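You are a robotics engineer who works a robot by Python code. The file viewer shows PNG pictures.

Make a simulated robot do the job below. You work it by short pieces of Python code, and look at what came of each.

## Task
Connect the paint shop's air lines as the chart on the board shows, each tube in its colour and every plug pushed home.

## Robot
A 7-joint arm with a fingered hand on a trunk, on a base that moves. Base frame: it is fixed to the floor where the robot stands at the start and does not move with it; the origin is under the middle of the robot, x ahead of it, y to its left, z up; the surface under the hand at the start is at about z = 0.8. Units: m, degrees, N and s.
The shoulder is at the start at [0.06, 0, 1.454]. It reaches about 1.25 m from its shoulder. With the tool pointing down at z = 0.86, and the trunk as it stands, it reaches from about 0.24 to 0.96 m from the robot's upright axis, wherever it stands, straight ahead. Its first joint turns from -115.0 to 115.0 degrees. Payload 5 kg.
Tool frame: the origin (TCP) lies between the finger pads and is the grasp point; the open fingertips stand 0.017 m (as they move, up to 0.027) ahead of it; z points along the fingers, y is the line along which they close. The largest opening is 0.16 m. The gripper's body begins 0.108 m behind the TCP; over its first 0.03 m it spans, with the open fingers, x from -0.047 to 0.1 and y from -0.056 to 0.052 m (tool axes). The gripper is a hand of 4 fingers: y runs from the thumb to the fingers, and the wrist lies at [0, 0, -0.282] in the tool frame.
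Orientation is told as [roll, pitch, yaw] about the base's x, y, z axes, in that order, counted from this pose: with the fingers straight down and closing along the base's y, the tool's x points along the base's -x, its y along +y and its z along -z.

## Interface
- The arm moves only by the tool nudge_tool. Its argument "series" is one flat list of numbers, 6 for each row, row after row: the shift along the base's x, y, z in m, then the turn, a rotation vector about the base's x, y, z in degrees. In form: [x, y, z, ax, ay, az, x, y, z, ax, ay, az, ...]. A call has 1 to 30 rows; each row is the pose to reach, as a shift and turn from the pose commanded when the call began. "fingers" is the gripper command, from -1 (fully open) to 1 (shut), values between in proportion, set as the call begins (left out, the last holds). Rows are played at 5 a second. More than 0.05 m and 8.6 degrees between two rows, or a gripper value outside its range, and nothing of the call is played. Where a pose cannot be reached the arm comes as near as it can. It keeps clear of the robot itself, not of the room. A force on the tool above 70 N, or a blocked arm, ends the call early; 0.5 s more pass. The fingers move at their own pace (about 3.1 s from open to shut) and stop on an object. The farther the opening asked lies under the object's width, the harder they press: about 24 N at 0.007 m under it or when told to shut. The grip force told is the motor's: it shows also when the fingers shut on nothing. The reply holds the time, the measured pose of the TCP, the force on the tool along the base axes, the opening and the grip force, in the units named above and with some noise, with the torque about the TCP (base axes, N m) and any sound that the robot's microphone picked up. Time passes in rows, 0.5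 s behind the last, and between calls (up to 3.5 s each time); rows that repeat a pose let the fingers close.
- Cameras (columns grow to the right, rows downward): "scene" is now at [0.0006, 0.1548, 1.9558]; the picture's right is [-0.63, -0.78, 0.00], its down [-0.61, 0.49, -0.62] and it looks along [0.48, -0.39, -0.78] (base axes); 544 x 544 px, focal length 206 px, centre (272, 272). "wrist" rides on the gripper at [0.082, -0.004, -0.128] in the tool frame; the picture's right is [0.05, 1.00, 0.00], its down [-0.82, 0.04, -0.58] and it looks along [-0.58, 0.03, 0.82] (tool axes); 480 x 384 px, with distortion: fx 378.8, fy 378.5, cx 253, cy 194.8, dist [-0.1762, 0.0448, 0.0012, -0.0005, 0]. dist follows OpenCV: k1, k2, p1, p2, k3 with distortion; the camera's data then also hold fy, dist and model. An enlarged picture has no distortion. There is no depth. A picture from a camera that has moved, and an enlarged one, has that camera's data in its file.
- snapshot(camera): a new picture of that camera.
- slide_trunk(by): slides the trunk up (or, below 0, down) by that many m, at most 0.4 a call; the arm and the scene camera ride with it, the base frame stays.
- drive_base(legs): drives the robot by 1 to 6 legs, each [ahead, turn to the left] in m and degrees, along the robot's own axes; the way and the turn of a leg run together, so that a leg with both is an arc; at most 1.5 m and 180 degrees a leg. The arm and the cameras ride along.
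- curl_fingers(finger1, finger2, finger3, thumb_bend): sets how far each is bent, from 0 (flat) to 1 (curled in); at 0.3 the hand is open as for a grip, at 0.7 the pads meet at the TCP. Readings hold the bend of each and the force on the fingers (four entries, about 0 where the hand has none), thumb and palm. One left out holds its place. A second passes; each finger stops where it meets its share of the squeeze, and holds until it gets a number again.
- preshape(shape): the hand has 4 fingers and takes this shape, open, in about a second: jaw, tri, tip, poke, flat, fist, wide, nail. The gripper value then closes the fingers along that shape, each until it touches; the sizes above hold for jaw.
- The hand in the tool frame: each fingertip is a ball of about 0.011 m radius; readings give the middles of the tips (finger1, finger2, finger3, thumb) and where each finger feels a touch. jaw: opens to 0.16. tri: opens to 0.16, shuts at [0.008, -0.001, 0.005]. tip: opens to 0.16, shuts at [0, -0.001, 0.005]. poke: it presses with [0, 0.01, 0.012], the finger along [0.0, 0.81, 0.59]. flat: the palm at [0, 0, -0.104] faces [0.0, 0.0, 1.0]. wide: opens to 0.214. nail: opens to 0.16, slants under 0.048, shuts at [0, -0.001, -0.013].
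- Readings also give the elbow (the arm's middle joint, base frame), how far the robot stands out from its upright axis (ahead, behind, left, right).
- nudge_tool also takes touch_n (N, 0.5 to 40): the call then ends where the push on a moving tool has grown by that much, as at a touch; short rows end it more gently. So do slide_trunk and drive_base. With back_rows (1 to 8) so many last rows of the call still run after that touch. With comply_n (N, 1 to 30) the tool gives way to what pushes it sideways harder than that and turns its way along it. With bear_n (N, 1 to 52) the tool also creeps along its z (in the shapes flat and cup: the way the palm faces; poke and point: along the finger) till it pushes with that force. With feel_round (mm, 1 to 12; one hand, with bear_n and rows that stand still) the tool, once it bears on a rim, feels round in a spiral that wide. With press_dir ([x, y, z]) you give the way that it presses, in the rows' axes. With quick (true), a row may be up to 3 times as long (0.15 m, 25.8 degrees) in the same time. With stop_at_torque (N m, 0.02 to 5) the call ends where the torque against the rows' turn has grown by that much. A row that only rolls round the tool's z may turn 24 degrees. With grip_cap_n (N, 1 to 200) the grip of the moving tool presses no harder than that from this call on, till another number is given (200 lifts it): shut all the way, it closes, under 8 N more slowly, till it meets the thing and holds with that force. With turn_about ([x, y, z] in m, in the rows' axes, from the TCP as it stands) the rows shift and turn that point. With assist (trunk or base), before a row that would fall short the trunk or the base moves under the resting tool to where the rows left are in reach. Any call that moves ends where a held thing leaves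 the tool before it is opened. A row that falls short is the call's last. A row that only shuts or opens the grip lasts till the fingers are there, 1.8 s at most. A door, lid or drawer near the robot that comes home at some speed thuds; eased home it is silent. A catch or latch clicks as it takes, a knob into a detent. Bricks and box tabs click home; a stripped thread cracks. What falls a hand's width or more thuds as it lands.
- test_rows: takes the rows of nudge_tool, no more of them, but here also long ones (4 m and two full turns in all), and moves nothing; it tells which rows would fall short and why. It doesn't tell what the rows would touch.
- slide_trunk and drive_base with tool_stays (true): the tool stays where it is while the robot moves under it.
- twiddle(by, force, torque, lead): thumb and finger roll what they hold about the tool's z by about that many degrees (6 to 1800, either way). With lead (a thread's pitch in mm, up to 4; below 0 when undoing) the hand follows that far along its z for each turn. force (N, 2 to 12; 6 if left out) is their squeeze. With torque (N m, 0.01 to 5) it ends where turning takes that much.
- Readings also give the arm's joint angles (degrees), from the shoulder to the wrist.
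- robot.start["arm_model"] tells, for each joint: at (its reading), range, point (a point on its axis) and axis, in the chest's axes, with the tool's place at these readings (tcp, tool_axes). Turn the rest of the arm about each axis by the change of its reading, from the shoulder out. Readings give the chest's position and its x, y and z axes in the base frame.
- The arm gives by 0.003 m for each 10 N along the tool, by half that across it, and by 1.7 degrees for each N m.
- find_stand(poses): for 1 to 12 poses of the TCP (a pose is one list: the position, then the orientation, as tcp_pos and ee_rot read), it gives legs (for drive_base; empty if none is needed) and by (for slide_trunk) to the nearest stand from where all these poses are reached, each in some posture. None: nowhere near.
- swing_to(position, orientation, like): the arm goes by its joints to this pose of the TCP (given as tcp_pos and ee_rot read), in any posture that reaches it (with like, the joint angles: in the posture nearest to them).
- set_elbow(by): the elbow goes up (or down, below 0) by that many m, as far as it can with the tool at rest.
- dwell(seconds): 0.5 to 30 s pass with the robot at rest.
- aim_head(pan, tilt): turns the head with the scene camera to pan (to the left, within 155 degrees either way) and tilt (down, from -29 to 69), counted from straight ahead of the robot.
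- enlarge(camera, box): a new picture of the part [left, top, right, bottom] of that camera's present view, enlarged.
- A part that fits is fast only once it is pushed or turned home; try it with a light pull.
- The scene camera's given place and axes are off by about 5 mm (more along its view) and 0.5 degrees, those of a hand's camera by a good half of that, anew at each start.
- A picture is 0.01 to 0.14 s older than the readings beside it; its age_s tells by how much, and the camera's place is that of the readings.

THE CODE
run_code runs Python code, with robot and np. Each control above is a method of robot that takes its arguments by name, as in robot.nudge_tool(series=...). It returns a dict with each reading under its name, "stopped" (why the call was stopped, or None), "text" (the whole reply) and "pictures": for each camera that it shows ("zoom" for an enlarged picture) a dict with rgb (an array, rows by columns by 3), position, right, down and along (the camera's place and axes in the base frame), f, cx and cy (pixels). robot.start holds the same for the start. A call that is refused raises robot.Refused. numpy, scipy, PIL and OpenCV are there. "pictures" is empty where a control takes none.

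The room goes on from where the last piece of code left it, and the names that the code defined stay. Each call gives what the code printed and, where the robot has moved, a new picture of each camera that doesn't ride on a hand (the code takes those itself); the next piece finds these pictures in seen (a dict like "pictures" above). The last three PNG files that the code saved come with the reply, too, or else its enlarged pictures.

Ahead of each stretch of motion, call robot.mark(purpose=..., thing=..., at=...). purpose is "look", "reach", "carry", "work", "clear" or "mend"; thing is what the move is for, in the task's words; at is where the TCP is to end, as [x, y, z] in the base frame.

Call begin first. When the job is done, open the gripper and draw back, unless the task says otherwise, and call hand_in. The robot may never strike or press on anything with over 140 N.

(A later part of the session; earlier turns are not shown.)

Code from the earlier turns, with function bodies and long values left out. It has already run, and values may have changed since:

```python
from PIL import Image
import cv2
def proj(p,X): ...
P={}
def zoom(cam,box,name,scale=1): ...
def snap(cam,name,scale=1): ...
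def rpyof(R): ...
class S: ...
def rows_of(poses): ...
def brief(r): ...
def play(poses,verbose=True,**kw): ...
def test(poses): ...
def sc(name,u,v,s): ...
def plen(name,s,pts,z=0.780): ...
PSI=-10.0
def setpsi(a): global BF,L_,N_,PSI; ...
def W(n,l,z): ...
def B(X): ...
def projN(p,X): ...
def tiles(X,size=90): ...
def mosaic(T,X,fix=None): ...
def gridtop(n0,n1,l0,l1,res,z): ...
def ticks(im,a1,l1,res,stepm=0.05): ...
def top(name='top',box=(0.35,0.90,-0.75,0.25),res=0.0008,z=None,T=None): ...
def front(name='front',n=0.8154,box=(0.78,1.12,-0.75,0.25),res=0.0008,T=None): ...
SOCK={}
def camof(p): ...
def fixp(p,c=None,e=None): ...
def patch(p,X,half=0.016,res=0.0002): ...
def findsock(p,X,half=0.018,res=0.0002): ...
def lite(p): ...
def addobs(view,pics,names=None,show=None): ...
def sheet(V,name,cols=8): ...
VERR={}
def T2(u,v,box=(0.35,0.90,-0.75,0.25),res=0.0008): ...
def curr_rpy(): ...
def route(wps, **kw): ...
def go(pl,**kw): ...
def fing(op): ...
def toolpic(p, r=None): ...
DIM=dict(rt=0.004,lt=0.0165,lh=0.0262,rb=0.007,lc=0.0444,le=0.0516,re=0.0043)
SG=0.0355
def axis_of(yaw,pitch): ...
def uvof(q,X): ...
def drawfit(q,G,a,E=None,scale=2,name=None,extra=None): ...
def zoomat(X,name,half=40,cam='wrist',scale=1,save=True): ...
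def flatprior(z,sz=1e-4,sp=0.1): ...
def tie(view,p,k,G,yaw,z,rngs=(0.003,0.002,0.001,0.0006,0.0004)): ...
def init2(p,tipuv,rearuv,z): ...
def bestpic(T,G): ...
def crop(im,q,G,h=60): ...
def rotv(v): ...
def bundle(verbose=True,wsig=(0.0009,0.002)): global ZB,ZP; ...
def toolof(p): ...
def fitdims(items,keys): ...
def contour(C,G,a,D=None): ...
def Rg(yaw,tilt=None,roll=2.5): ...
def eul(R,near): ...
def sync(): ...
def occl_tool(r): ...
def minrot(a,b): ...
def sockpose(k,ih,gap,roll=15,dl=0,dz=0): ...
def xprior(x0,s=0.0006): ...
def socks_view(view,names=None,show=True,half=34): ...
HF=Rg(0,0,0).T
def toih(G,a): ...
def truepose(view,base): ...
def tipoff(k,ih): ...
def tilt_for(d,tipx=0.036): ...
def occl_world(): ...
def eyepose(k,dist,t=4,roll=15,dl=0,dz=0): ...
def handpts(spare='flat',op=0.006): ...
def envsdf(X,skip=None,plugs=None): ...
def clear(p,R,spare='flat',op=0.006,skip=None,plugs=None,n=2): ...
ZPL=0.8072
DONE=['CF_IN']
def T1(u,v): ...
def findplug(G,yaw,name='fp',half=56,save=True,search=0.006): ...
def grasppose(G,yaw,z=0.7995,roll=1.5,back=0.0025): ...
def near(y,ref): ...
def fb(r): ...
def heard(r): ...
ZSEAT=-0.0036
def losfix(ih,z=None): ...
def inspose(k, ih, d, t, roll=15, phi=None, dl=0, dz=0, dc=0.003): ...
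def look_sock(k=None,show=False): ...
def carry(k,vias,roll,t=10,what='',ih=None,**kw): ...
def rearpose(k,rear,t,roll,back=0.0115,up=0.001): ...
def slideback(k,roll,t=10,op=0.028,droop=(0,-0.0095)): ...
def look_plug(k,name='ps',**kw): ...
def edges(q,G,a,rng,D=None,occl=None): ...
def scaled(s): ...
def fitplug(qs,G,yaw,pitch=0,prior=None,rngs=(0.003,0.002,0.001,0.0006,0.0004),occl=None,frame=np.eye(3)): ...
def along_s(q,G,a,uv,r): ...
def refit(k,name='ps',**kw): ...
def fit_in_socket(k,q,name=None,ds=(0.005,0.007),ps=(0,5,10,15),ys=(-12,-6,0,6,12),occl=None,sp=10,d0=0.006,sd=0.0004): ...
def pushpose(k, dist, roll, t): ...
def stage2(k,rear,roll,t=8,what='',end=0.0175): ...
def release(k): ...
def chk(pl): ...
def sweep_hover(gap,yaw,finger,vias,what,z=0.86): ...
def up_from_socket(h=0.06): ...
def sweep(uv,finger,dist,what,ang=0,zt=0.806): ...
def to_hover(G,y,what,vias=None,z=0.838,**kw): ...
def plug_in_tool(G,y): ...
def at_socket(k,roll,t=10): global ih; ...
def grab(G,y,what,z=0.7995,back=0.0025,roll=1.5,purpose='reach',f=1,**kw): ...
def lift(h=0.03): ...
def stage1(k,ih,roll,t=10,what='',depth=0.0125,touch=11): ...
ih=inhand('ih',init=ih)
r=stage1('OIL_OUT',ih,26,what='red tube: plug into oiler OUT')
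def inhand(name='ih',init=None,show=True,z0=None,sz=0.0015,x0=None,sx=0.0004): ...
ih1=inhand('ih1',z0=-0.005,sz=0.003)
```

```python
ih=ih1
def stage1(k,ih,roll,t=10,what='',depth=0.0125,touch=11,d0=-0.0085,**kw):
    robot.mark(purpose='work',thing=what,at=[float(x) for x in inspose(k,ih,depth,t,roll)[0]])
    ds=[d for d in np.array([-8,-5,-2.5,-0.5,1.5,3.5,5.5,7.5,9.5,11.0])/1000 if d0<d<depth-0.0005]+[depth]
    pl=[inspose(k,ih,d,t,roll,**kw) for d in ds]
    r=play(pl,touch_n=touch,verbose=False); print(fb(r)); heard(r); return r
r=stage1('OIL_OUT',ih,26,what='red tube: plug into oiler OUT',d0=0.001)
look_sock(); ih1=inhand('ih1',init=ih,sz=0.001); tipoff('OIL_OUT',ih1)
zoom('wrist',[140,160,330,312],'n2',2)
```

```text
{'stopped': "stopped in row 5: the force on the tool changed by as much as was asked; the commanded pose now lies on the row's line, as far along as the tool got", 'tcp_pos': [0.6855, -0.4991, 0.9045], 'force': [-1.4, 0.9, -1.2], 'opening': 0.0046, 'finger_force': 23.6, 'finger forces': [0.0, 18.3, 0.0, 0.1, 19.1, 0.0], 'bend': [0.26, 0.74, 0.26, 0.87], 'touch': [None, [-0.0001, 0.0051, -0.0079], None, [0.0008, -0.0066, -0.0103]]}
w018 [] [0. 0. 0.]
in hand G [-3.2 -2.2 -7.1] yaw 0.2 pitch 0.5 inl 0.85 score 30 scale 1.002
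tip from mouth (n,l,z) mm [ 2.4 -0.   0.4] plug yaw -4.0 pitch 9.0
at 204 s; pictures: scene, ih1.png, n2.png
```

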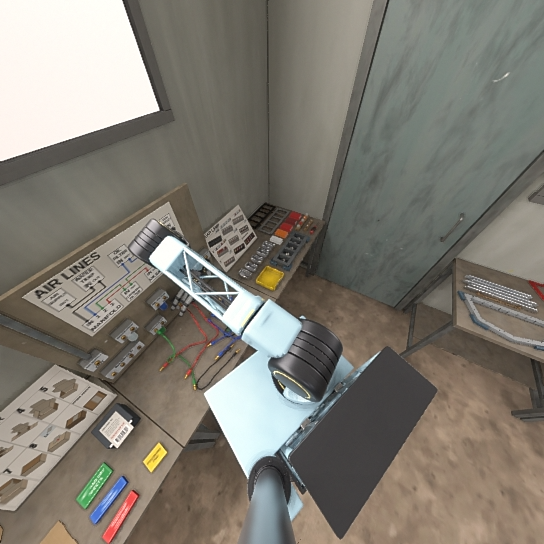

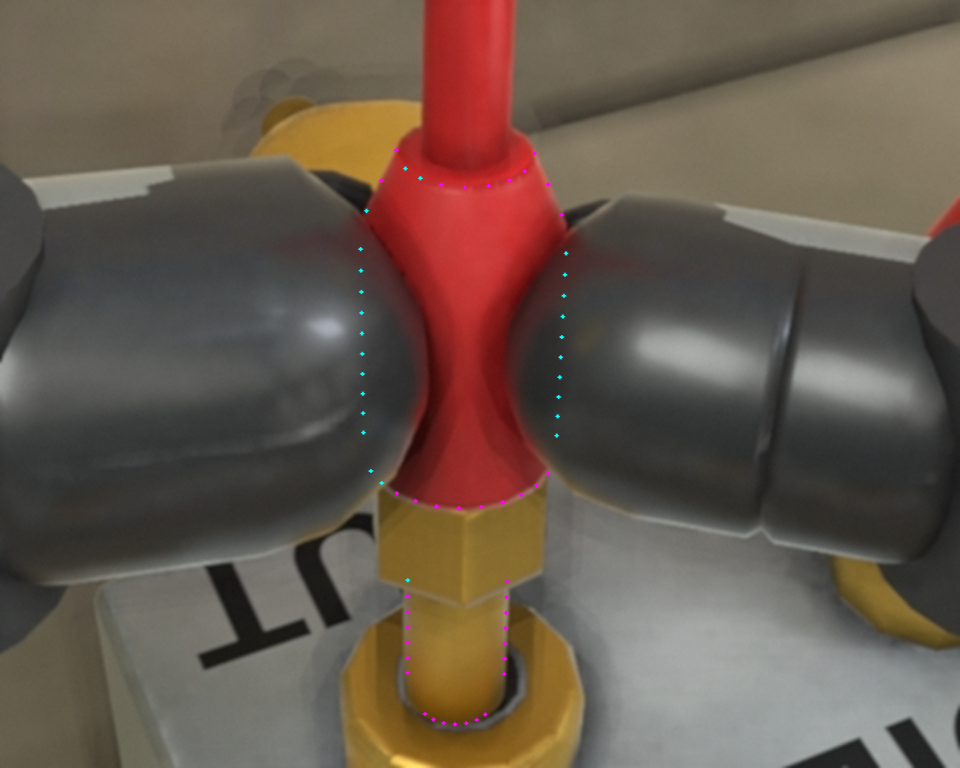

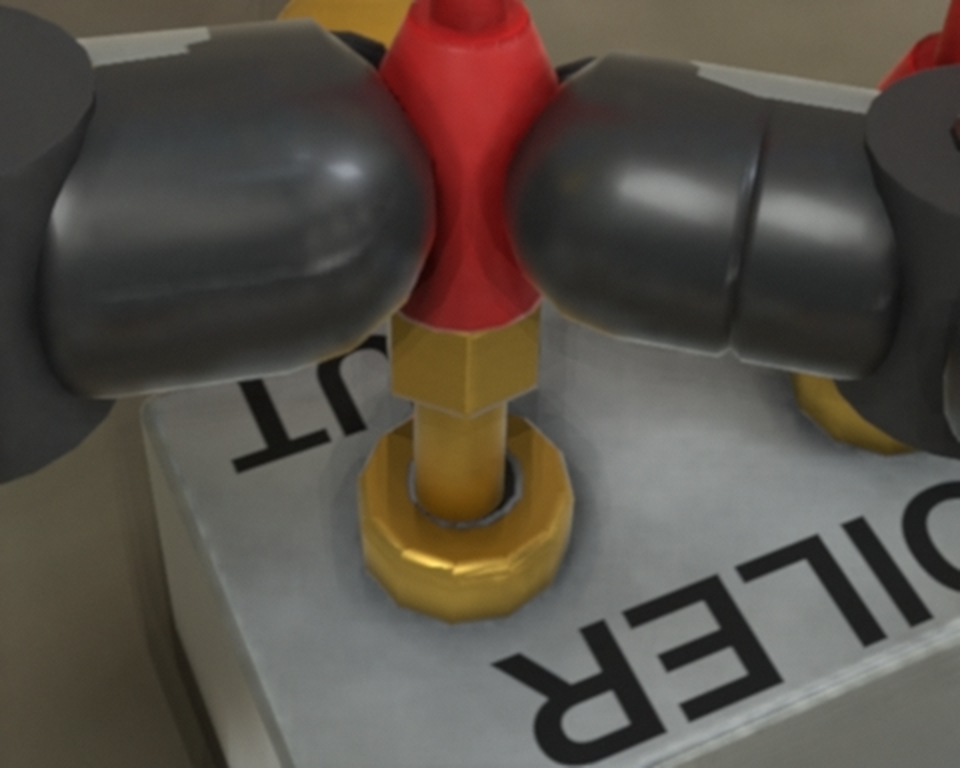

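```python
p=zoomat(SOCK['OIL_OUT'],'zz',24,save=False); q=fixp(p,e=VERR['w016'])
im=cv2.resize(p['rgb'],None,fx=2,fy=2,interpolation=cv2.INTER_CUBIC)
for dn,rr,c in[(0,0.0044,(0,255,0)),(-0.003,0.009,(255,0,0))]:
    for a in np.linspace(0,2*np.pi,36):
        u,v=proj(q,SOCK['OIL_OUT']+N_*dn+rr*(L_*np.cos(a)+np.array([0,0,np.sin(a)])))
        cv2.circle(im,(int(u*2),int(v*2)),2,c,-1)
Image.fromarray(im).save('zz.png')
print(S.last['text'])
```

```text
clock: 204.0
tcp_pos: [0.6855, -0.4991, 0.9045]
ee_rot: [26.7, -8.6, -13.3]
force: [-1.4, 0.9, -1.2]
moment: [0.03, 0.0, -0.01]
opening: 0.0046
finger_force: 23.6
shape: nail
bend: [0.26, 0.74, 0.26, 0.87]
finger forces: [0.0, 18.3, 0.0, 0.1, 19.1, 0.0]
fingertips: [[0.0299, 0.0948, 0.0038], [-0.0002, 0.0122, -0.0117], [-0.0292, 0.0947, 0.005], [0.0, -0.0165, -0.014]]
touch: [-, [-0.0001, 0.0051, -0.0079], -, [0.0008, -0.0066, -0.0103]]
joint angles: [-18.0, 75.9, -25.2, 85.3, -99.9, -52.9, 12.0]
elbow: [0.491, -0.3801, 1.5346]
joints allow a turn about the tool's z of: [160.0, -220.0]
trunk travel left (down, up): [-0.805, 0.185]
robot x, y, heading: [-0.0345, -0.2178, -31.9]
stands out: [0.83, 0.31, 0.35, 0.35]
chest position: [-0.0344, -0.2151, 1.4506]
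chest axes: [[0.8514, -0.5246, 0.0], [0.5246, 0.8514, -0.0002], [0.0001, 0.0001, 1.0]]
head pan, tilt: [-38.8, 51.6]
stopped in row 5: the force on the tool changed by as much as was asked; the commanded pose now lies on the row's line, as far along as the tool got
at 204 s; pictures: zz.png
```

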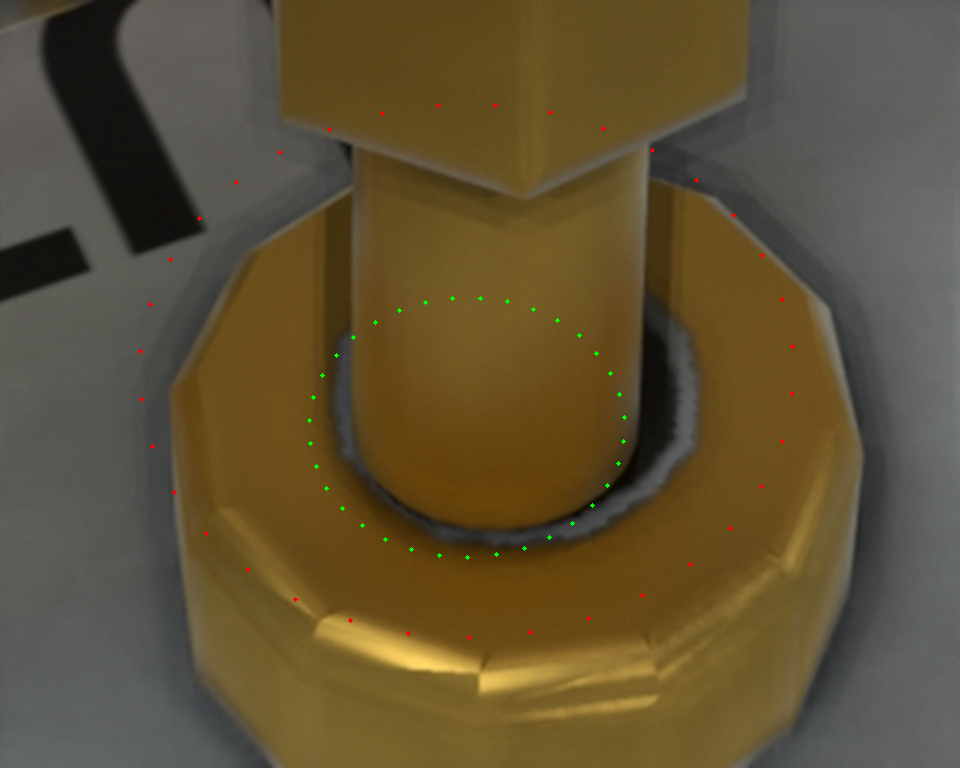

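```python
sync(); ax=S.R@HF[:,0]
p0=S.p+S.R@np.array([0,0.0005,0.0011])
robot.mark(purpose='work',thing='red tube: plug into oiler OUT',at=[float(x) for x in p0+N_*0.010])
pl=[(p0+ax*d,S.R) for d in (0,0.002,0.004,0.006,0.008,0.010,0.0115)]
r=play(pl,touch_n=11,verbose=False); print(fb(r)); heard(r)
look_sock(); ih1=inhand('ih1',init=ih1,sz=0.001,show=False); tipoff('OIL_OUT',ih1)
zoom('wrist',[140,160,330,312],'n2',2)
```

```text
{'stopped': "stopped in row 7: the force on the tool changed by as much as was asked; the commanded pose now lies on the row's line, as far along as the tool got", 'tcp_pos': [0.6898, -0.5, 0.9055], 'force': [-2.1, 0.2, 2.1], 'opening': 0.0045, 'finger_force': 23.8, 'finger forces': [0.0, 19.9, 0.0, 0.1, 21.3, 0.1], 'bend': [0.26, 0.74, 0.26, 0.87], 'touch': [None, [-0.0013, 0.0043, -0.0067], None, [-0.0001, -0.0078, -0.0086]]}
w019 [] [0. 0. 0.]
in hand G [-1.1 -2.3 -9.1] yaw 0.5 pitch 2.7 inl 0.85 score 32 scale 0.968
tip from mouth (n,l,z) mm [ 5.  -1.5  3.1] plug yaw -4.7 pitch 11.2
at 206 s; pictures: scene, n2.png
```

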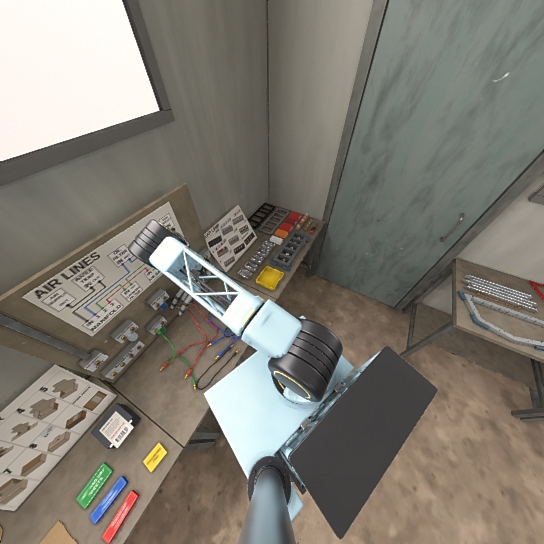

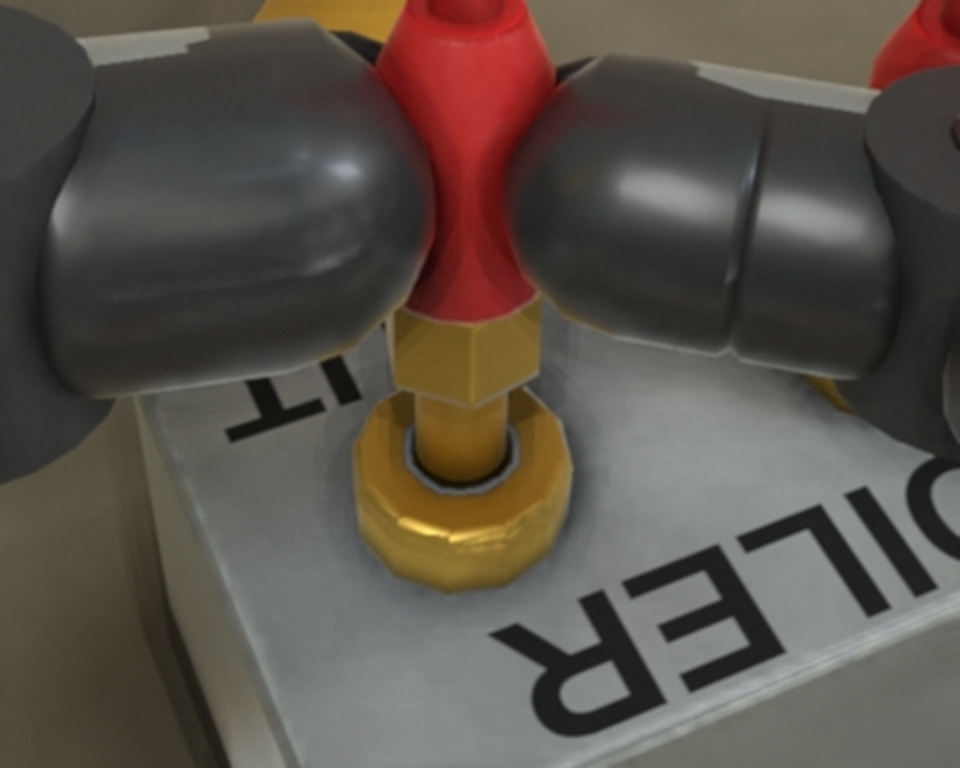

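```python
k='OIL_OUT'
f,rear=look_plug(k,'ps0')
r=slideback(k,26,droop=(0.002,-0.007))
f,rear=look_plug(k)
```

```text
w020 [] [0. 0. 0.]
OIL_OUT depth 5.7 mm yaw -3.2 pitch 8.1 inl 0.91 score 18
rear in tool [13.4 -2.4 -8.7] rel sock [-44.    2.4  -6.4]
{'stopped': None, 'tcp_pos': [0.6674, -0.4926, 0.896], 'force': [0.8, -0.1, 0.7], 'opening': 0.0296, 'finger_force': 0.1, 'finger forces': [0.0, 0.0, 0.0, 0.1, 0.1, 0.1], 'bend': [0.02, 0.68, 0.02, 0.53], 'touch': None}
w021 [] [0. 0. 0.]
OIL_OUT depth 5.5 mm yaw -3.8 pitch 9.2 inl 0.98 score 42
rear in tool [-11.9  -1.7 -12.3] rel sock [-44.    2.9  -7.2]
at 209 s; pictures: scene, ps0.png, ps.png
```

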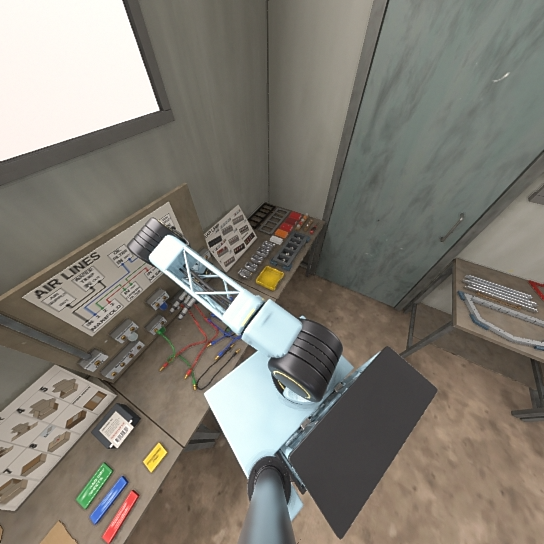

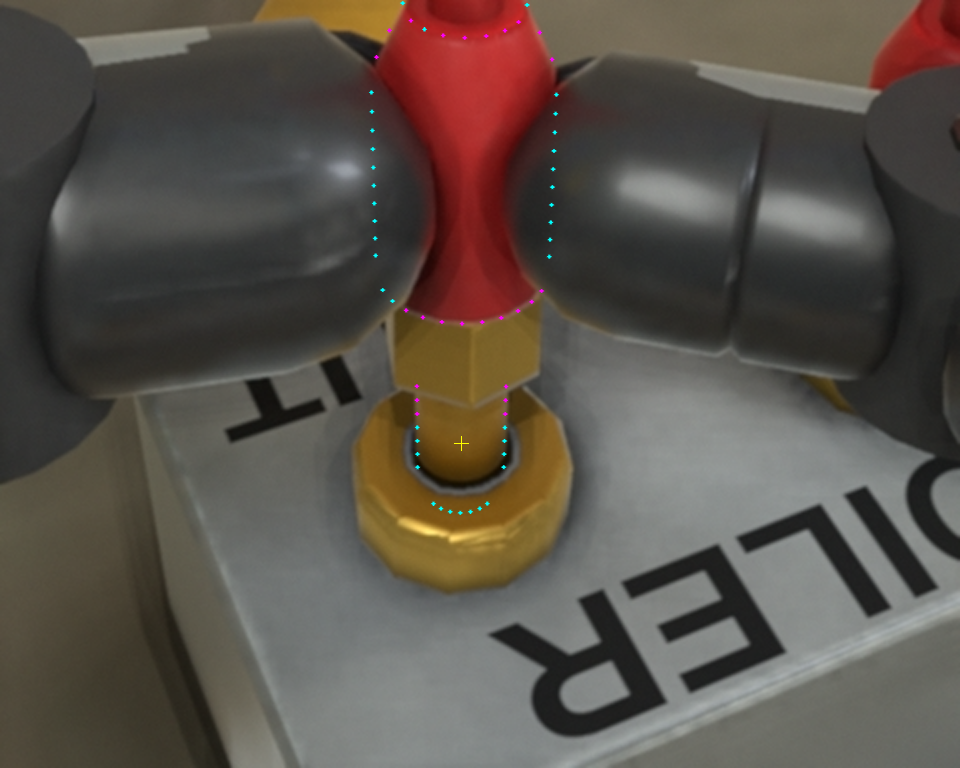

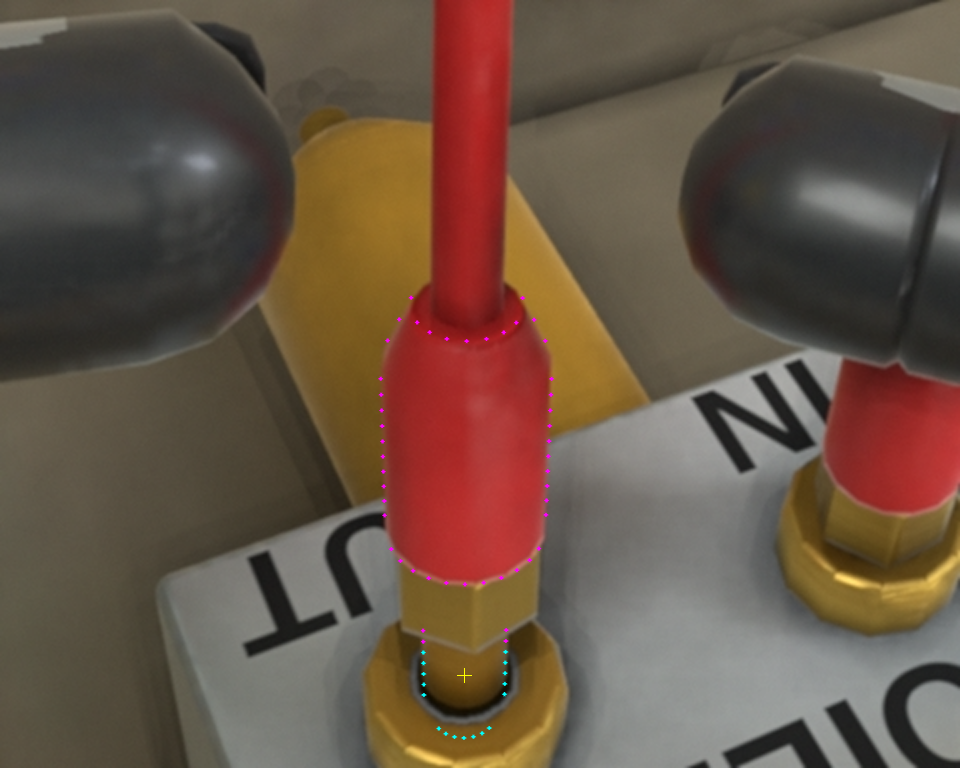

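```python
r=stage2(k,rear,26,what='red tube: push plug home in oiler OUT')
zoom('wrist',[140,160,330,312],'n2',2)
```

```text
{'stopped': None, 'tcp_pos': [0.6673, -0.4923, 0.8962], 'force': [0.8, 1.1, 1.2], 'opening': 0.0002, 'finger_force': 23.6, 'finger forces': [0.1, 0.0, 0.0, 0.0, 0.0, 0.1], 'bend': [0.03, 0.75, 0.04, 0.85], 'touch': None}
{'stopped': None, 'tcp_pos': [0.6807, -0.4983, 0.9037], 'force': [-33.7, 8.2, -1.9], 'opening': 0.0002, 'finger_force': 23.8, 'finger forces': [0.0, 6.1, 0.1, 0.0, 10.6, 0.0], 'bend': [0.27, 0.76, 0.27, 0.86], 'touch': [None, [-0.0071, 0.003, -0.0122], None, [-0.0073, -0.0066, -0.0132]]} [-0.09, -0.34, -0.27]
['heard: snap']
at 214 s; pictures: scene, n2.png
```

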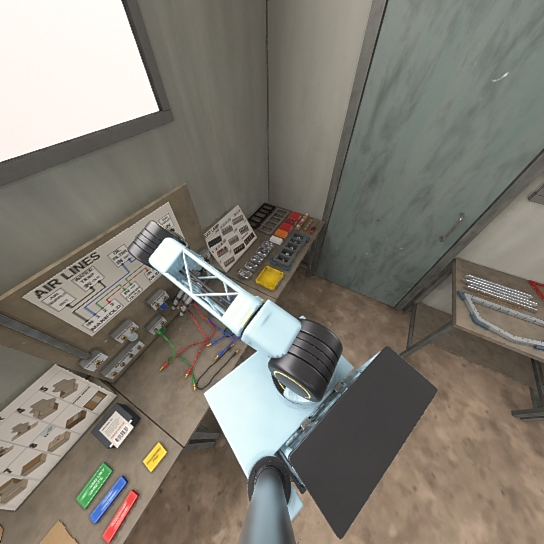

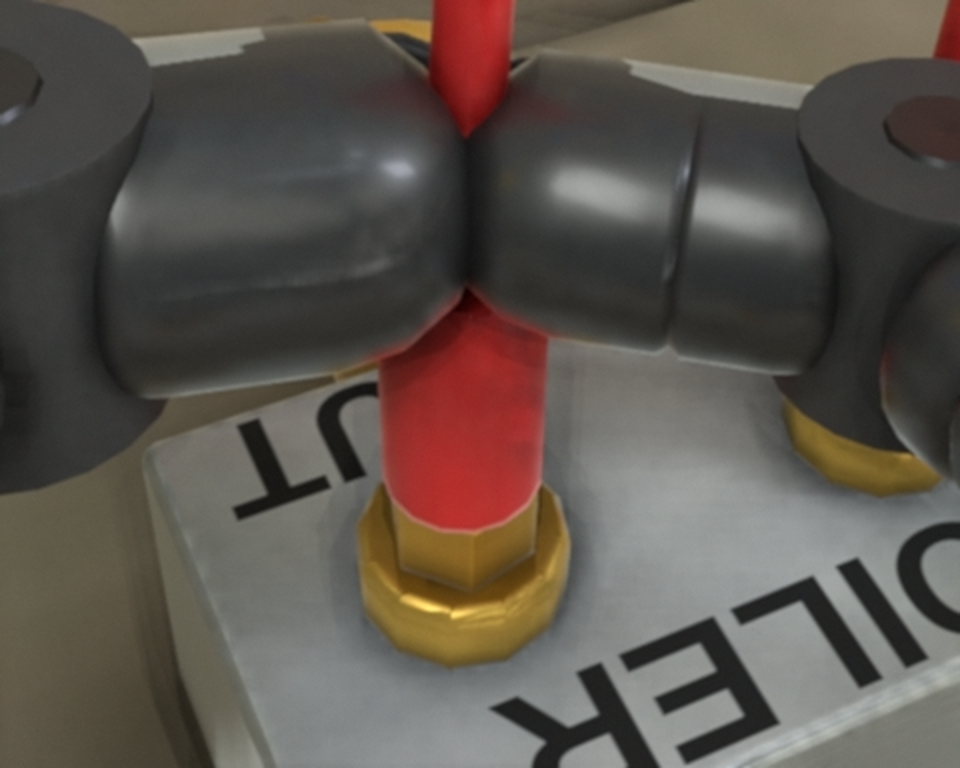

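```python
DONE.append('OIL_OUT'); release('oiler OUT')
G=W(0.548,-0.098,ZPL); y=90+PSI
r=to_hover(G,y,'red tube: other plug',vias=[up_from_socket(),(W(0.64,-0.28,0.98),[8,-3,25])])
G,y,s=findplug(G,y,search=0.01)
```

```text
{'stopped': None, 'tcp_pos': [0.6706, -0.4954, 0.9067], 'force': [0.0, -0.1, -0.2], 'opening': 0.0271, 'finger_force': 0.1, 'finger forces': [0.0, 0.0, 0.0, 0.0, 0.0, 0.0], 'bend': [0.01, 0.69, 0.01, 0.54], 'touch': None}
16 {'stopped': None, 'clock': 219.4, 'tcp_pos': [0.5208, -0.1906, 0.8424], 'ee_rot': [1.7, -0.1, 80.4], 'force': [-0.5, -0.5, 0.1], 'moment': [0.01, 0.02, -0.01], 'opening': 0.0248, 'finger_force': 0.1, 'joint angles': [-38.1, 69.3, -0.4, 111.9, -108.3, -1.0, -55.9]}
plug [ 0.5508 -0.098   0.807 ] yaw 94.5 pitch -1.2 inl 0.86 score 45
at 219 s; pictures: scene, n1.png, fp.png
```

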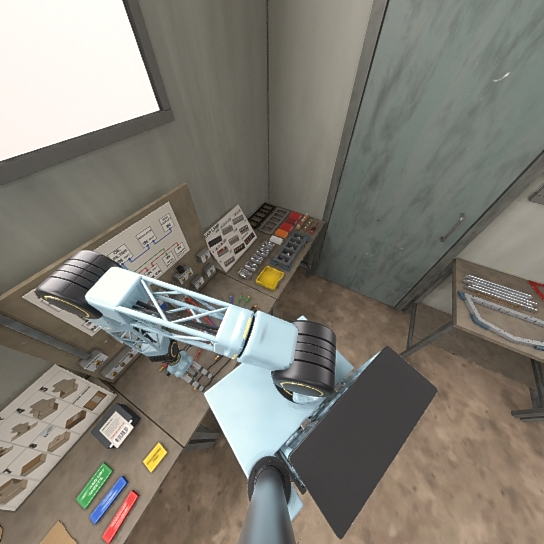

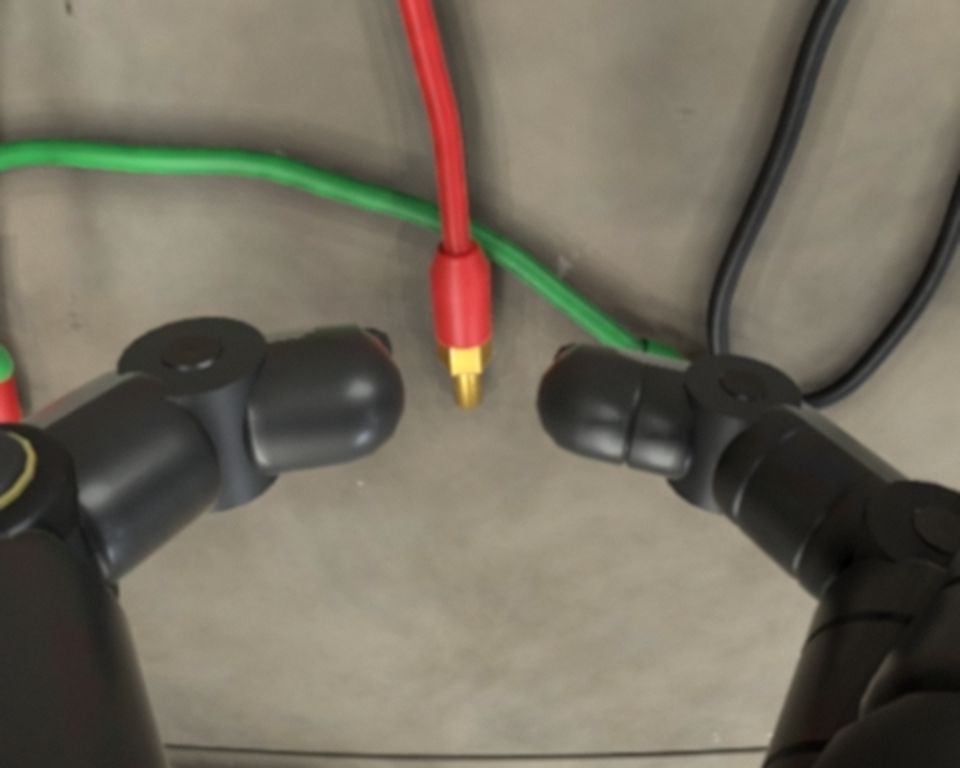

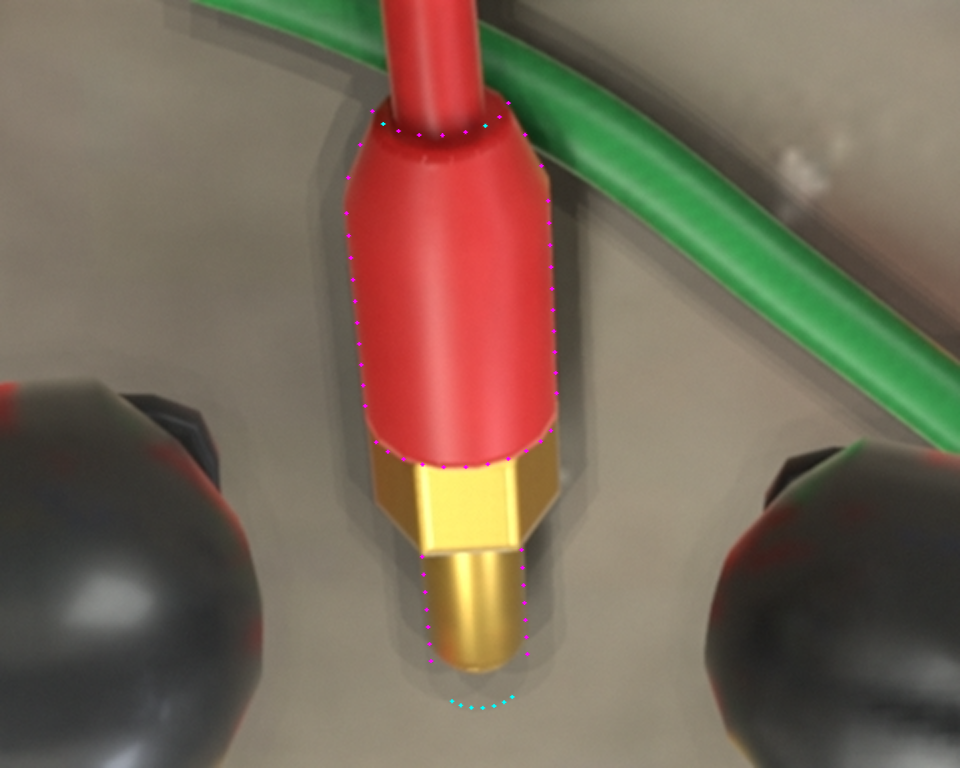

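```python
def restprior(sp=6.0):
    # the plug rests with its lowest point on the bench
    def pri(g,y,p):
        s,c=np.sin(np.radians(p)),np.cos(np.radians(p))
        pts=[(SG-0.0005,DIM['rt']-0.0003),(SG-DIM['lt'],0.0066),(SG-DIM['lh'],DIM['rb']),(SG-DIM['lc'],DIM['rb'])]
        low=min(g[2]+a*s-r*c for a,r in pts)
        return [(low-(ZPL-DIM['rb']))/0.0003,(p+2)/sp]
    return pri
def findplug2(G,yaw,name='fp',half=56,save=True,search=0.006,pitches=(0,-6,-12)):
    G,y,s=findplug(G,yaw,name,half,False,search); q=fixp(P[name]); oc=occl_world(); best=None
    for p0 in pitches:
        for dx in(-0.0015,0,0.0015):
            g=G+axis_of(y,0)*dx; g[2]=ZPL+max(0,-np.sin(np.radians(p0))*0.018)
            f=fitplug([q],g,y,p0,prior=restprior(),occl=oc,rngs=(0.002,0.0012,0.0008,0.0005)); s=f[4][0][2].sum()*f[3]
            if best is None or s>best[0]: best=(s,f)
    G,y,p,inl,E=best[1]; print('plug',B(G),'yaw %.1f pitch %.1f inl %.2f score %.0f'%(y-PSI,p,inl,best[0]))
    if save: drawfit(q,G,axis_of(y,p),E[0],2,name)
    return G,y,p
G,y,pt=findplug2(G,y)
```

```text
plug [ 0.5508 -0.098   0.807 ] yaw 94.5 pitch -1.2 inl 0.85 score 44
plug [ 0.5508 -0.0996  0.81  ] yaw 94.0 pitch -10.0 inl 1.00 score 60
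at 219 s; pictures: fp.png
```

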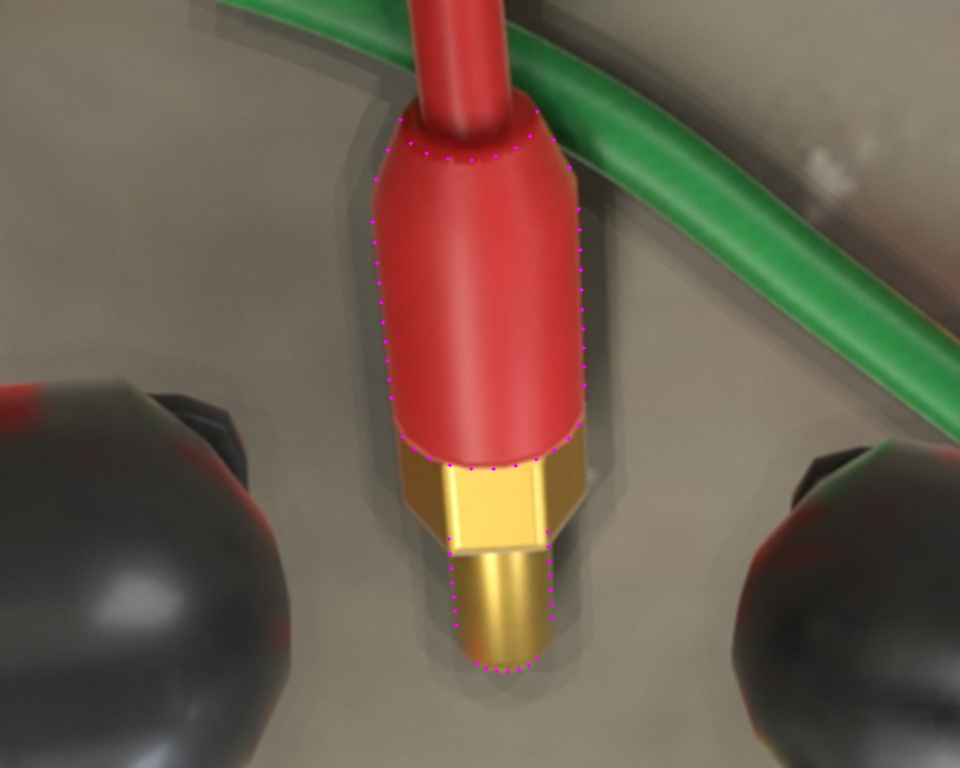

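```python
def grab2(G,y,pt,what,roll=1.5,back=0.0025,zin=-0.0077,purpose='reach',side=0,f=1,tiltf=0.8):
    y=near(y,curr_rpy()[2]); tilt=-pt*tiltf if pt<-2.5 else 0; R=Rg(y,tilt,roll); e=eul(R,y)
    p=G-R@np.array([-back,-0.0018+side,zin]); p[2]=max(p[2],0.7995)
    robot.mark(purpose=purpose,thing=what,at=[float(x) for x in p]); h=S.p[2]-p[2]
    pl=route([(p+[0,0,min(0.018,h*0.6)],e),(p+[0,0,0.002],e)],step=0.009,blend=0.004)+[(p,R)]
    r=go(pl,touch_n=7,verbose=False); print(fb(r))
    if r['stopped']: return r
    r=play([(p,R)],fingers=f,verbose=False); print(fb(r)); 
    sync(); S.g0=S.R.T@(G-S.p); print('expected in hand',(S.g0*1000).round(1)); return r
r=grab2(G,y,pt,'red tube: other plug',roll=2.5)
snap('wrist','n1',2)
ih=inhand('ih',z0=S.g0[2],sz=0.0007)
```

```text
{'stopped': None, 'tcp_pos': [0.522, -0.1891, 0.8031], 'force': [0.2, -1.1, 1.3], 'opening': 0.0248, 'finger_force': 0.0, 'finger forces': [0.0, 0.0, 0.0, 0.0, 0.1, 0.1], 'bend': [0.02, 0.7, 0.01, 0.55], 'touch': None}
{'stopped': None, 'tcp_pos': [0.522, -0.1887, 0.8033], 'force': [-0.1, 0.9, 1.7], 'opening': 0.0079, 'finger_force': 5.2, 'finger forces': [0.1, 3.0, 0.0, 0.0, 4.2, 0.0], 'bend': [0.07, 0.74, 0.09, 0.57], 'touch': [None, [-0.0002, 0.0036, -0.0098], None, [-0.0006, -0.0091, -0.0097]]}
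expected in hand [ 1.3 -1.8 -8.4]
in hand G [ 1.3 -3.9 -6.8] yaw 1.7 pitch -1.4 inl 0.95 score 37 scale 1.015
at 223 s; pictures: scene, n1.png, ih.png
```

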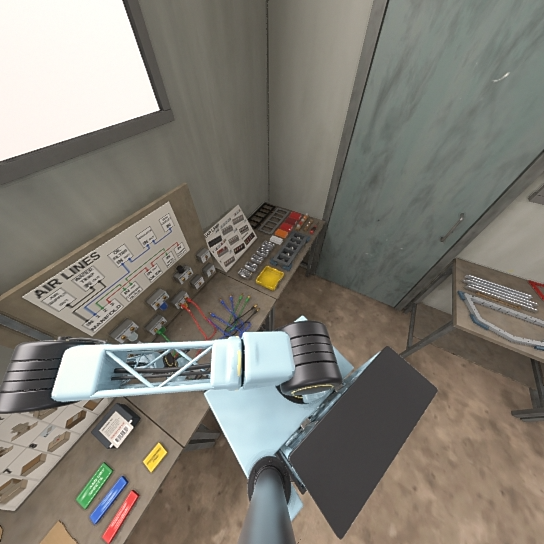

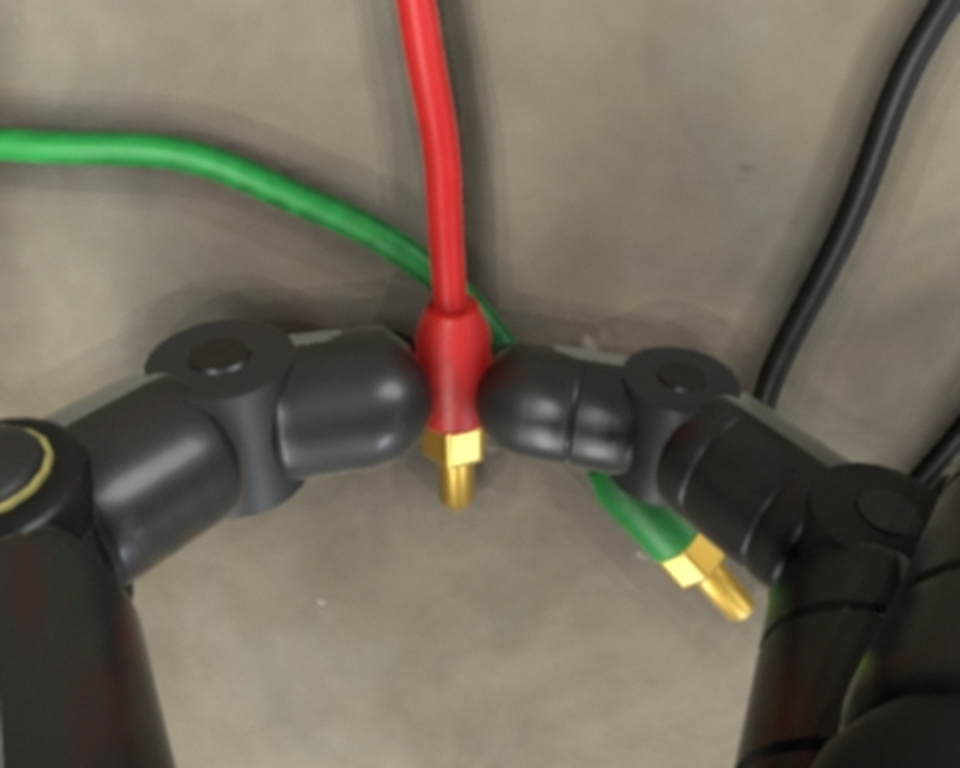

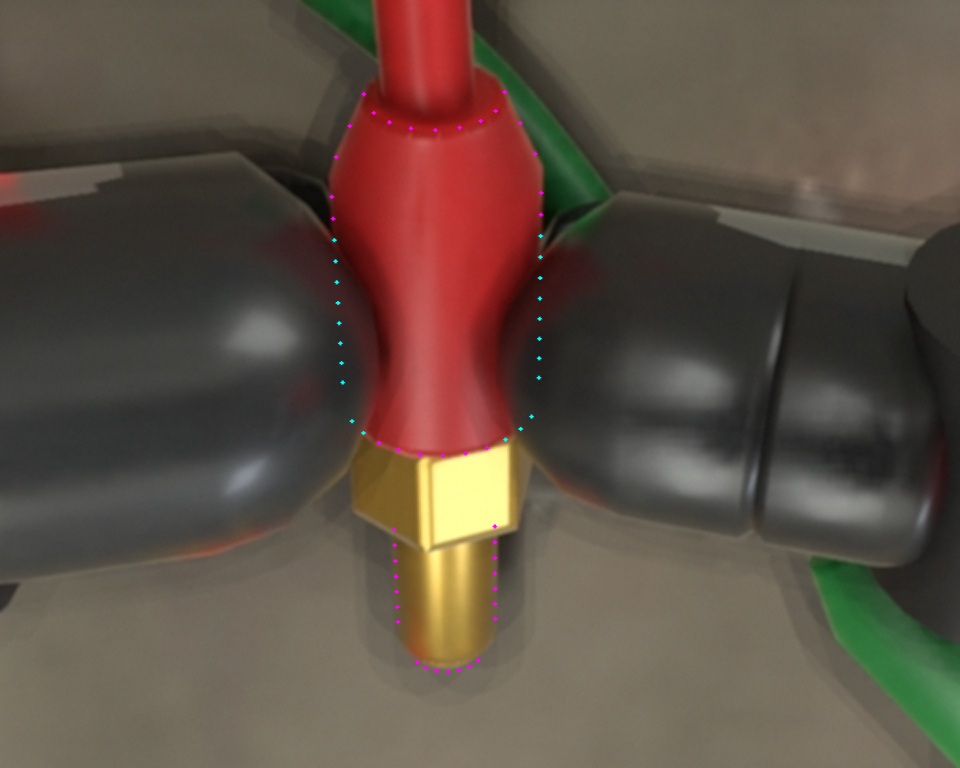

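```python
sync()
robot.mark(purpose='carry',thing='red tube: plug to sander outlet',at=[float(x) for x in inspose('SAND',ih,-0.011,10,20)[0]])
r=play([(S.p+[0,0,z],S.R) for z in (0.004,0.012,0.025,0.042)],verbose=False); print(fb(r))
snap('wrist','n1',2); ih=inhand('ih',init=ih,x0=ih[0][0])
for roll in (0,8,15,20,26): print(roll,clear(*inspose('SAND',ih,0.008,10,roll),'bent',n=3),'|',clear(*pushpose('SAND',0.030,roll,8),'bent',0.0,n=3))
```

```text
{'stopped': None, 'tcp_pos': [0.5223, -0.1887, 0.8457], 'force': [0.0, -0.3, -0.4], 'opening': 0.0041, 'finger_force': 11.4, 'finger forces': [0.0, 8.3, 0.0, 0.1, 8.3, 0.1], 'bend': [0.12, 0.74, 0.11, 0.58], 'touch': [None, [-0.0017, 0.003, -0.0024], None, [-0.0005, -0.0087, -0.0031]]}
in hand G [ 1.2 -3.5 -3. ] yaw 0.1 pitch -0.6 inl 0.98 score 39 scale 1.010
0 bossMASK -8 boxMASK -6 bossGUN 2 | bossMASK 1 boxMASK 8 bossGUN 11
8 bossMASK -7 boxMASK -6 bossGUN 2 | bossMASK -1 boxMASK 8 bossGUN 11
15 boxMASK -6 bossGUN 2 bossMASK 3 | bossMASK 1 boxMASK 8 bossGUN 11
20 boxMASK -6 bossGUN 1 boxGUN 10 | bossMASK 7 boxMASK 8 bossGUN 11
26 boxMASK -1 bossGUN 2 boxGUN 10 | boxMASK 9 bossGUN 11 bossMASK 16
at 225 s; pictures: scene, n1.png, ih.png
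```

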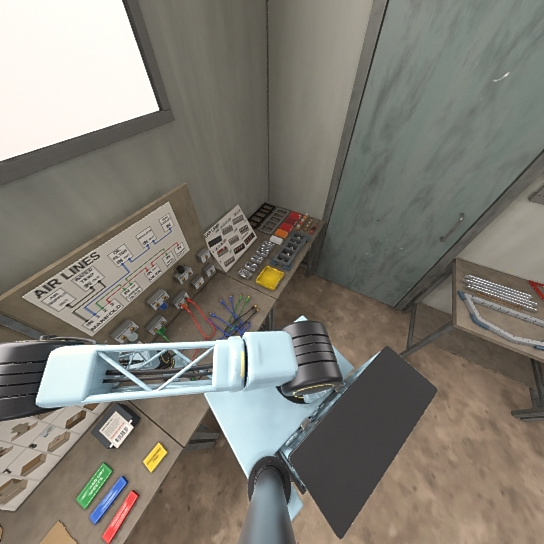

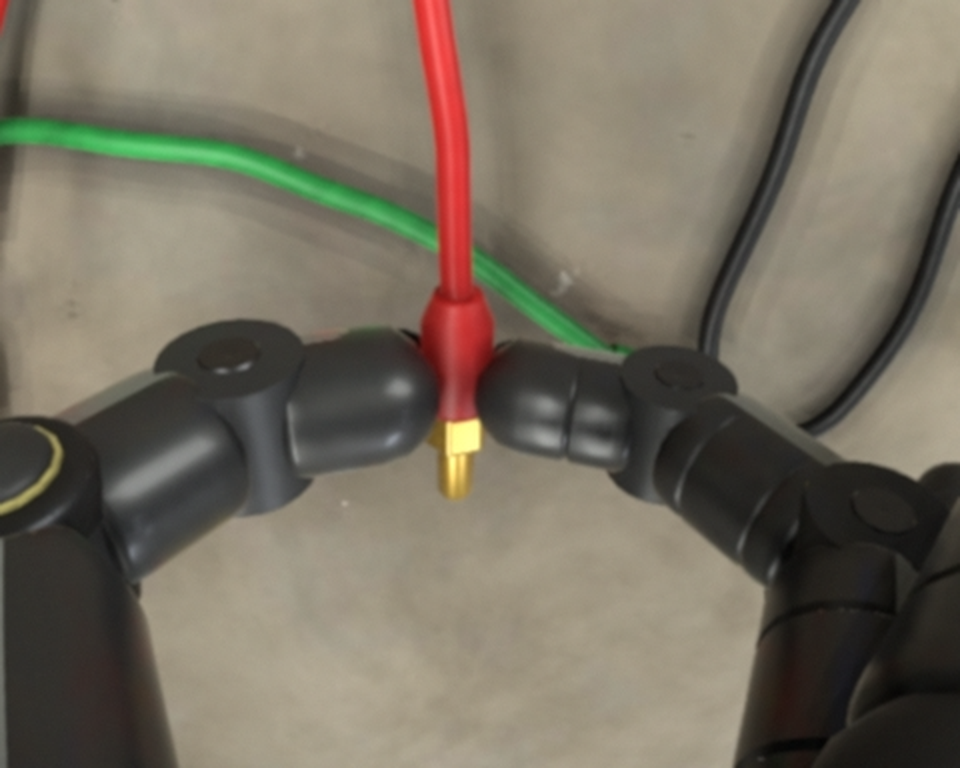

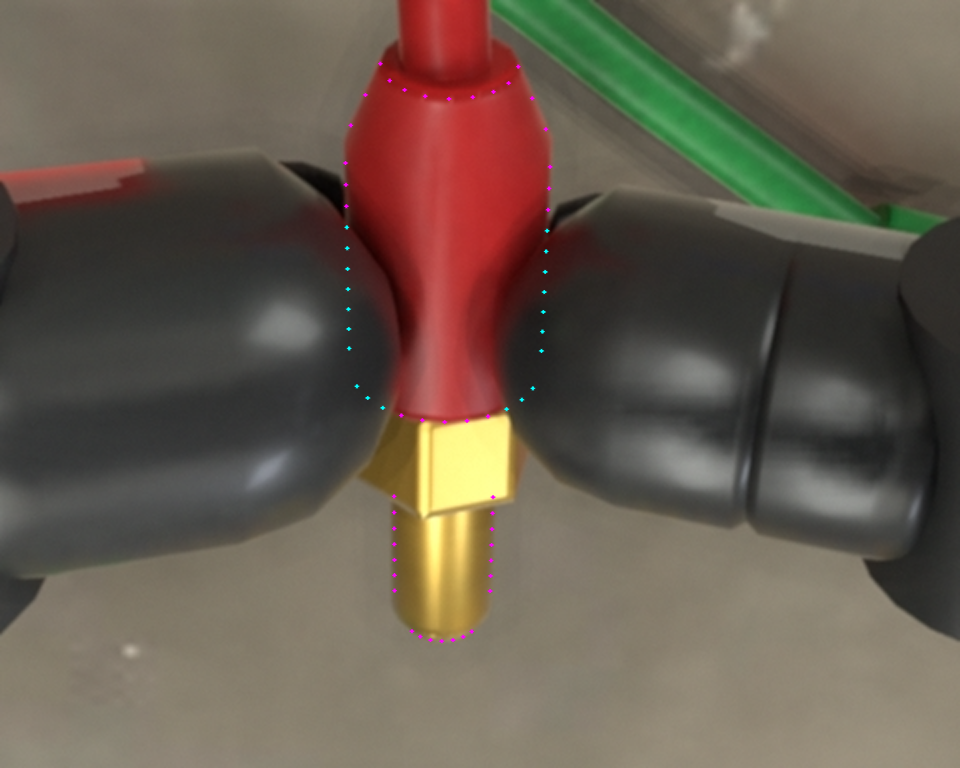

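```python
def scan(k,ih,ts=(10,),rolls=(-30,-25,-20,-10,0,10,20,26,32,38),sp=('bent','flat')):
    for t in ts:
        for roll in rolls:
            print(t,roll,' | '.join(s+': '+clear(*inspose(k,ih,0.007,t,roll),s,skip=k,n=2)+' ; '+clear(*pushpose(k,0.031,roll,t-2),s,0.0,skip=k,n=1) for s in sp))
scan('SAND',ih,ts=(10,12))
```

```text
10 -30 bent: boxMASK 0 bossMASK 0 ; bossMASK 11 | flat: bossMASK -5 boxMASK 2 ; bossMASK 8
10 -25 bent: boxMASK -1 bossMASK -0 ; bossMASK 10 | flat: bossMASK -6 boxMASK 1 ; bossMASK 6
10 -20 bent: boxMASK -3 bossMASK -1 ; bossMASK 9 | flat: bossMASK -8 boxMASK -1 ; bossMASK 5
10 -10 bent: boxMASK -5 bossMASK -4 ; bossMASK 5 | flat: bossMASK -9 boxMASK -1 ; bossMASK 3
10 0 bent: bossMASK -7 boxMASK -5 ; bossMASK 2 | flat: boxMASK -1 bossMASK 1 ; bossMASK 4
10 10 bent: bossMASK -5 boxMASK -5 ; bossMASK -0 | flat: boxMASK 0 bossGUN 3 ; bossGUN 12
10 20 bent: boxMASK -5 bossGUN 2 ; bossMASK 8 | flat: bossGUN 2 boxGUN 11 ; bossGUN 12
10 26 bent: boxMASK -1 bossGUN 3 ; boxMASK 10 | flat: bossGUN 3 boxGUN 11 ; bossGUN 12
10 32 bent: boxMASK 8 bossGUN 10 ; boxMASK 13 | flat: bossGUN 10 boxGUN 11 ; bossGUN 17
10 38 bent: boxGUN 11 boxMASK 16 ; boxMASK 18 | flat: boxGUN 10 bossGUN 17 ; boxGUN 20
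12 -30 bent: boxMASK 1 bossMASK 1 ; bossMASK 12 | flat: bossMASK -4 boxMASK 3 ; bossMASK 9
12 -25 bent: boxMASK -1 bossMASK 0 ; bossMASK 11 | flat: bossMASK -5 boxMASK 1 ; bossMASK 7
12 -20 bent: boxMASK -3 bossMASK -1 ; bossMASK 10 | flat: bossMASK -7 boxMASK -0 ; bossMASK 6
12 -10 bent: boxMASK -5 bossMASK -4 ; bossMASK 6 | flat: bossMASK -9 boxMASK -1 ; bossMASK 4
12 0 bent: bossMASK -7 boxMASK -5 ; bossMASK 1 | flat: boxMASK -1 bossMASK 1 ; bossMASK 5
12 10 bent: boxMASK -5 bossMASK -5 ; bossMASK -1 | flat: boxMASK 0 bossGUN 8 ; boxMASK 12
12 20 bent: boxMASK -5 bossGUN 6 ; bossMASK 8 | flat: bossGUN 6 boxGUN 15 ; bossGUN 15
12 26 bent: boxMASK -1 bossGUN 7 ; boxMASK 9 | flat: bossGUN 7 boxGUN 15 ; bossGUN 16
12 32 bent: boxMASK 8 bossGUN 13 ; boxMASK 13 | flat: bossGUN 13 boxGUN 14 ; bossGUN 20
12 38 bent: boxGUN 15 boxMASK 16 ; boxMASK 18 | flat: boxGUN 11 bossSAND 17 ; boxGUN 24
at 225 s; pictures: none, as the robot has not moved
```

```python
sync()
def at_socket(k,roll,t=10,x0=None,sp='bent',show=True):
    global ih
    look_sock(); ih=inhand('ih',init=ih,show=show,x0=x0); tipoff(k,ih); snap('wrist','n1',2); print(clear(*inspose(k,ih,0.007,t,roll),sp,skip=k))
r=carry('SAND',[(W(.56,-.16,0.95),[0,0,70]),(W(.58,-.33,1.04),[8,0,35]),(W(.61,-.50,1.02),[20,-4,5]),(W(.66,-.60,0.95),[32,-7,-12])],34,what='red tube: plug to sander outlet',ih=ih,step=0.04)
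print(fb(r))
at_socket('SAND',34,x0=ih[0][0])
```

```text
20 {'stopped': None, 'clock': 229.4, 'tcp_pos': [0.6371, -0.7241, 0.9089], 'ee_rot': [35.0, -8.8, -15.4], 'force': [-0.7, 0.3, -0.4], 'moment': [0.05, -0.04, -0.03], 'opening': 0.0016, 'finger_force': 23.5, 'joint angles': [2.4, 87.4, -31.3, 57.3, -107.7, -74.3, 17.8]}
{'stopped': None, 'tcp_pos': [0.6371, -0.7241, 0.9089], 'force': [-0.7, 0.3, -0.4], 'opening': 0.0016, 'finger_force': 23.5, 'finger forces': [0.0, 20.4, 0.0, 0.0, 22.6, 0.1], 'bend': [0.27, 0.74, 0.27, 0.59], 'touch': [None, [0.0012, 0.0035, -0.0026], None, [0.0004, -0.0098, -0.0028]]}
w022 ['MASK', 'SAND'] [-0.3 -0.1  0.9]
in hand G [ 1.4 -3.7 -3.2] yaw -0.3 pitch 1.0 inl 0.93 score 34 scale 1.003
tip from mouth (n,l,z) mm [-12.1   0.   -0.8] plug yaw -6.9 pitch 9.4
boxGUN 8 boxMASK 10
at 229 s; pictures: scene, ih.png, n1.png
```

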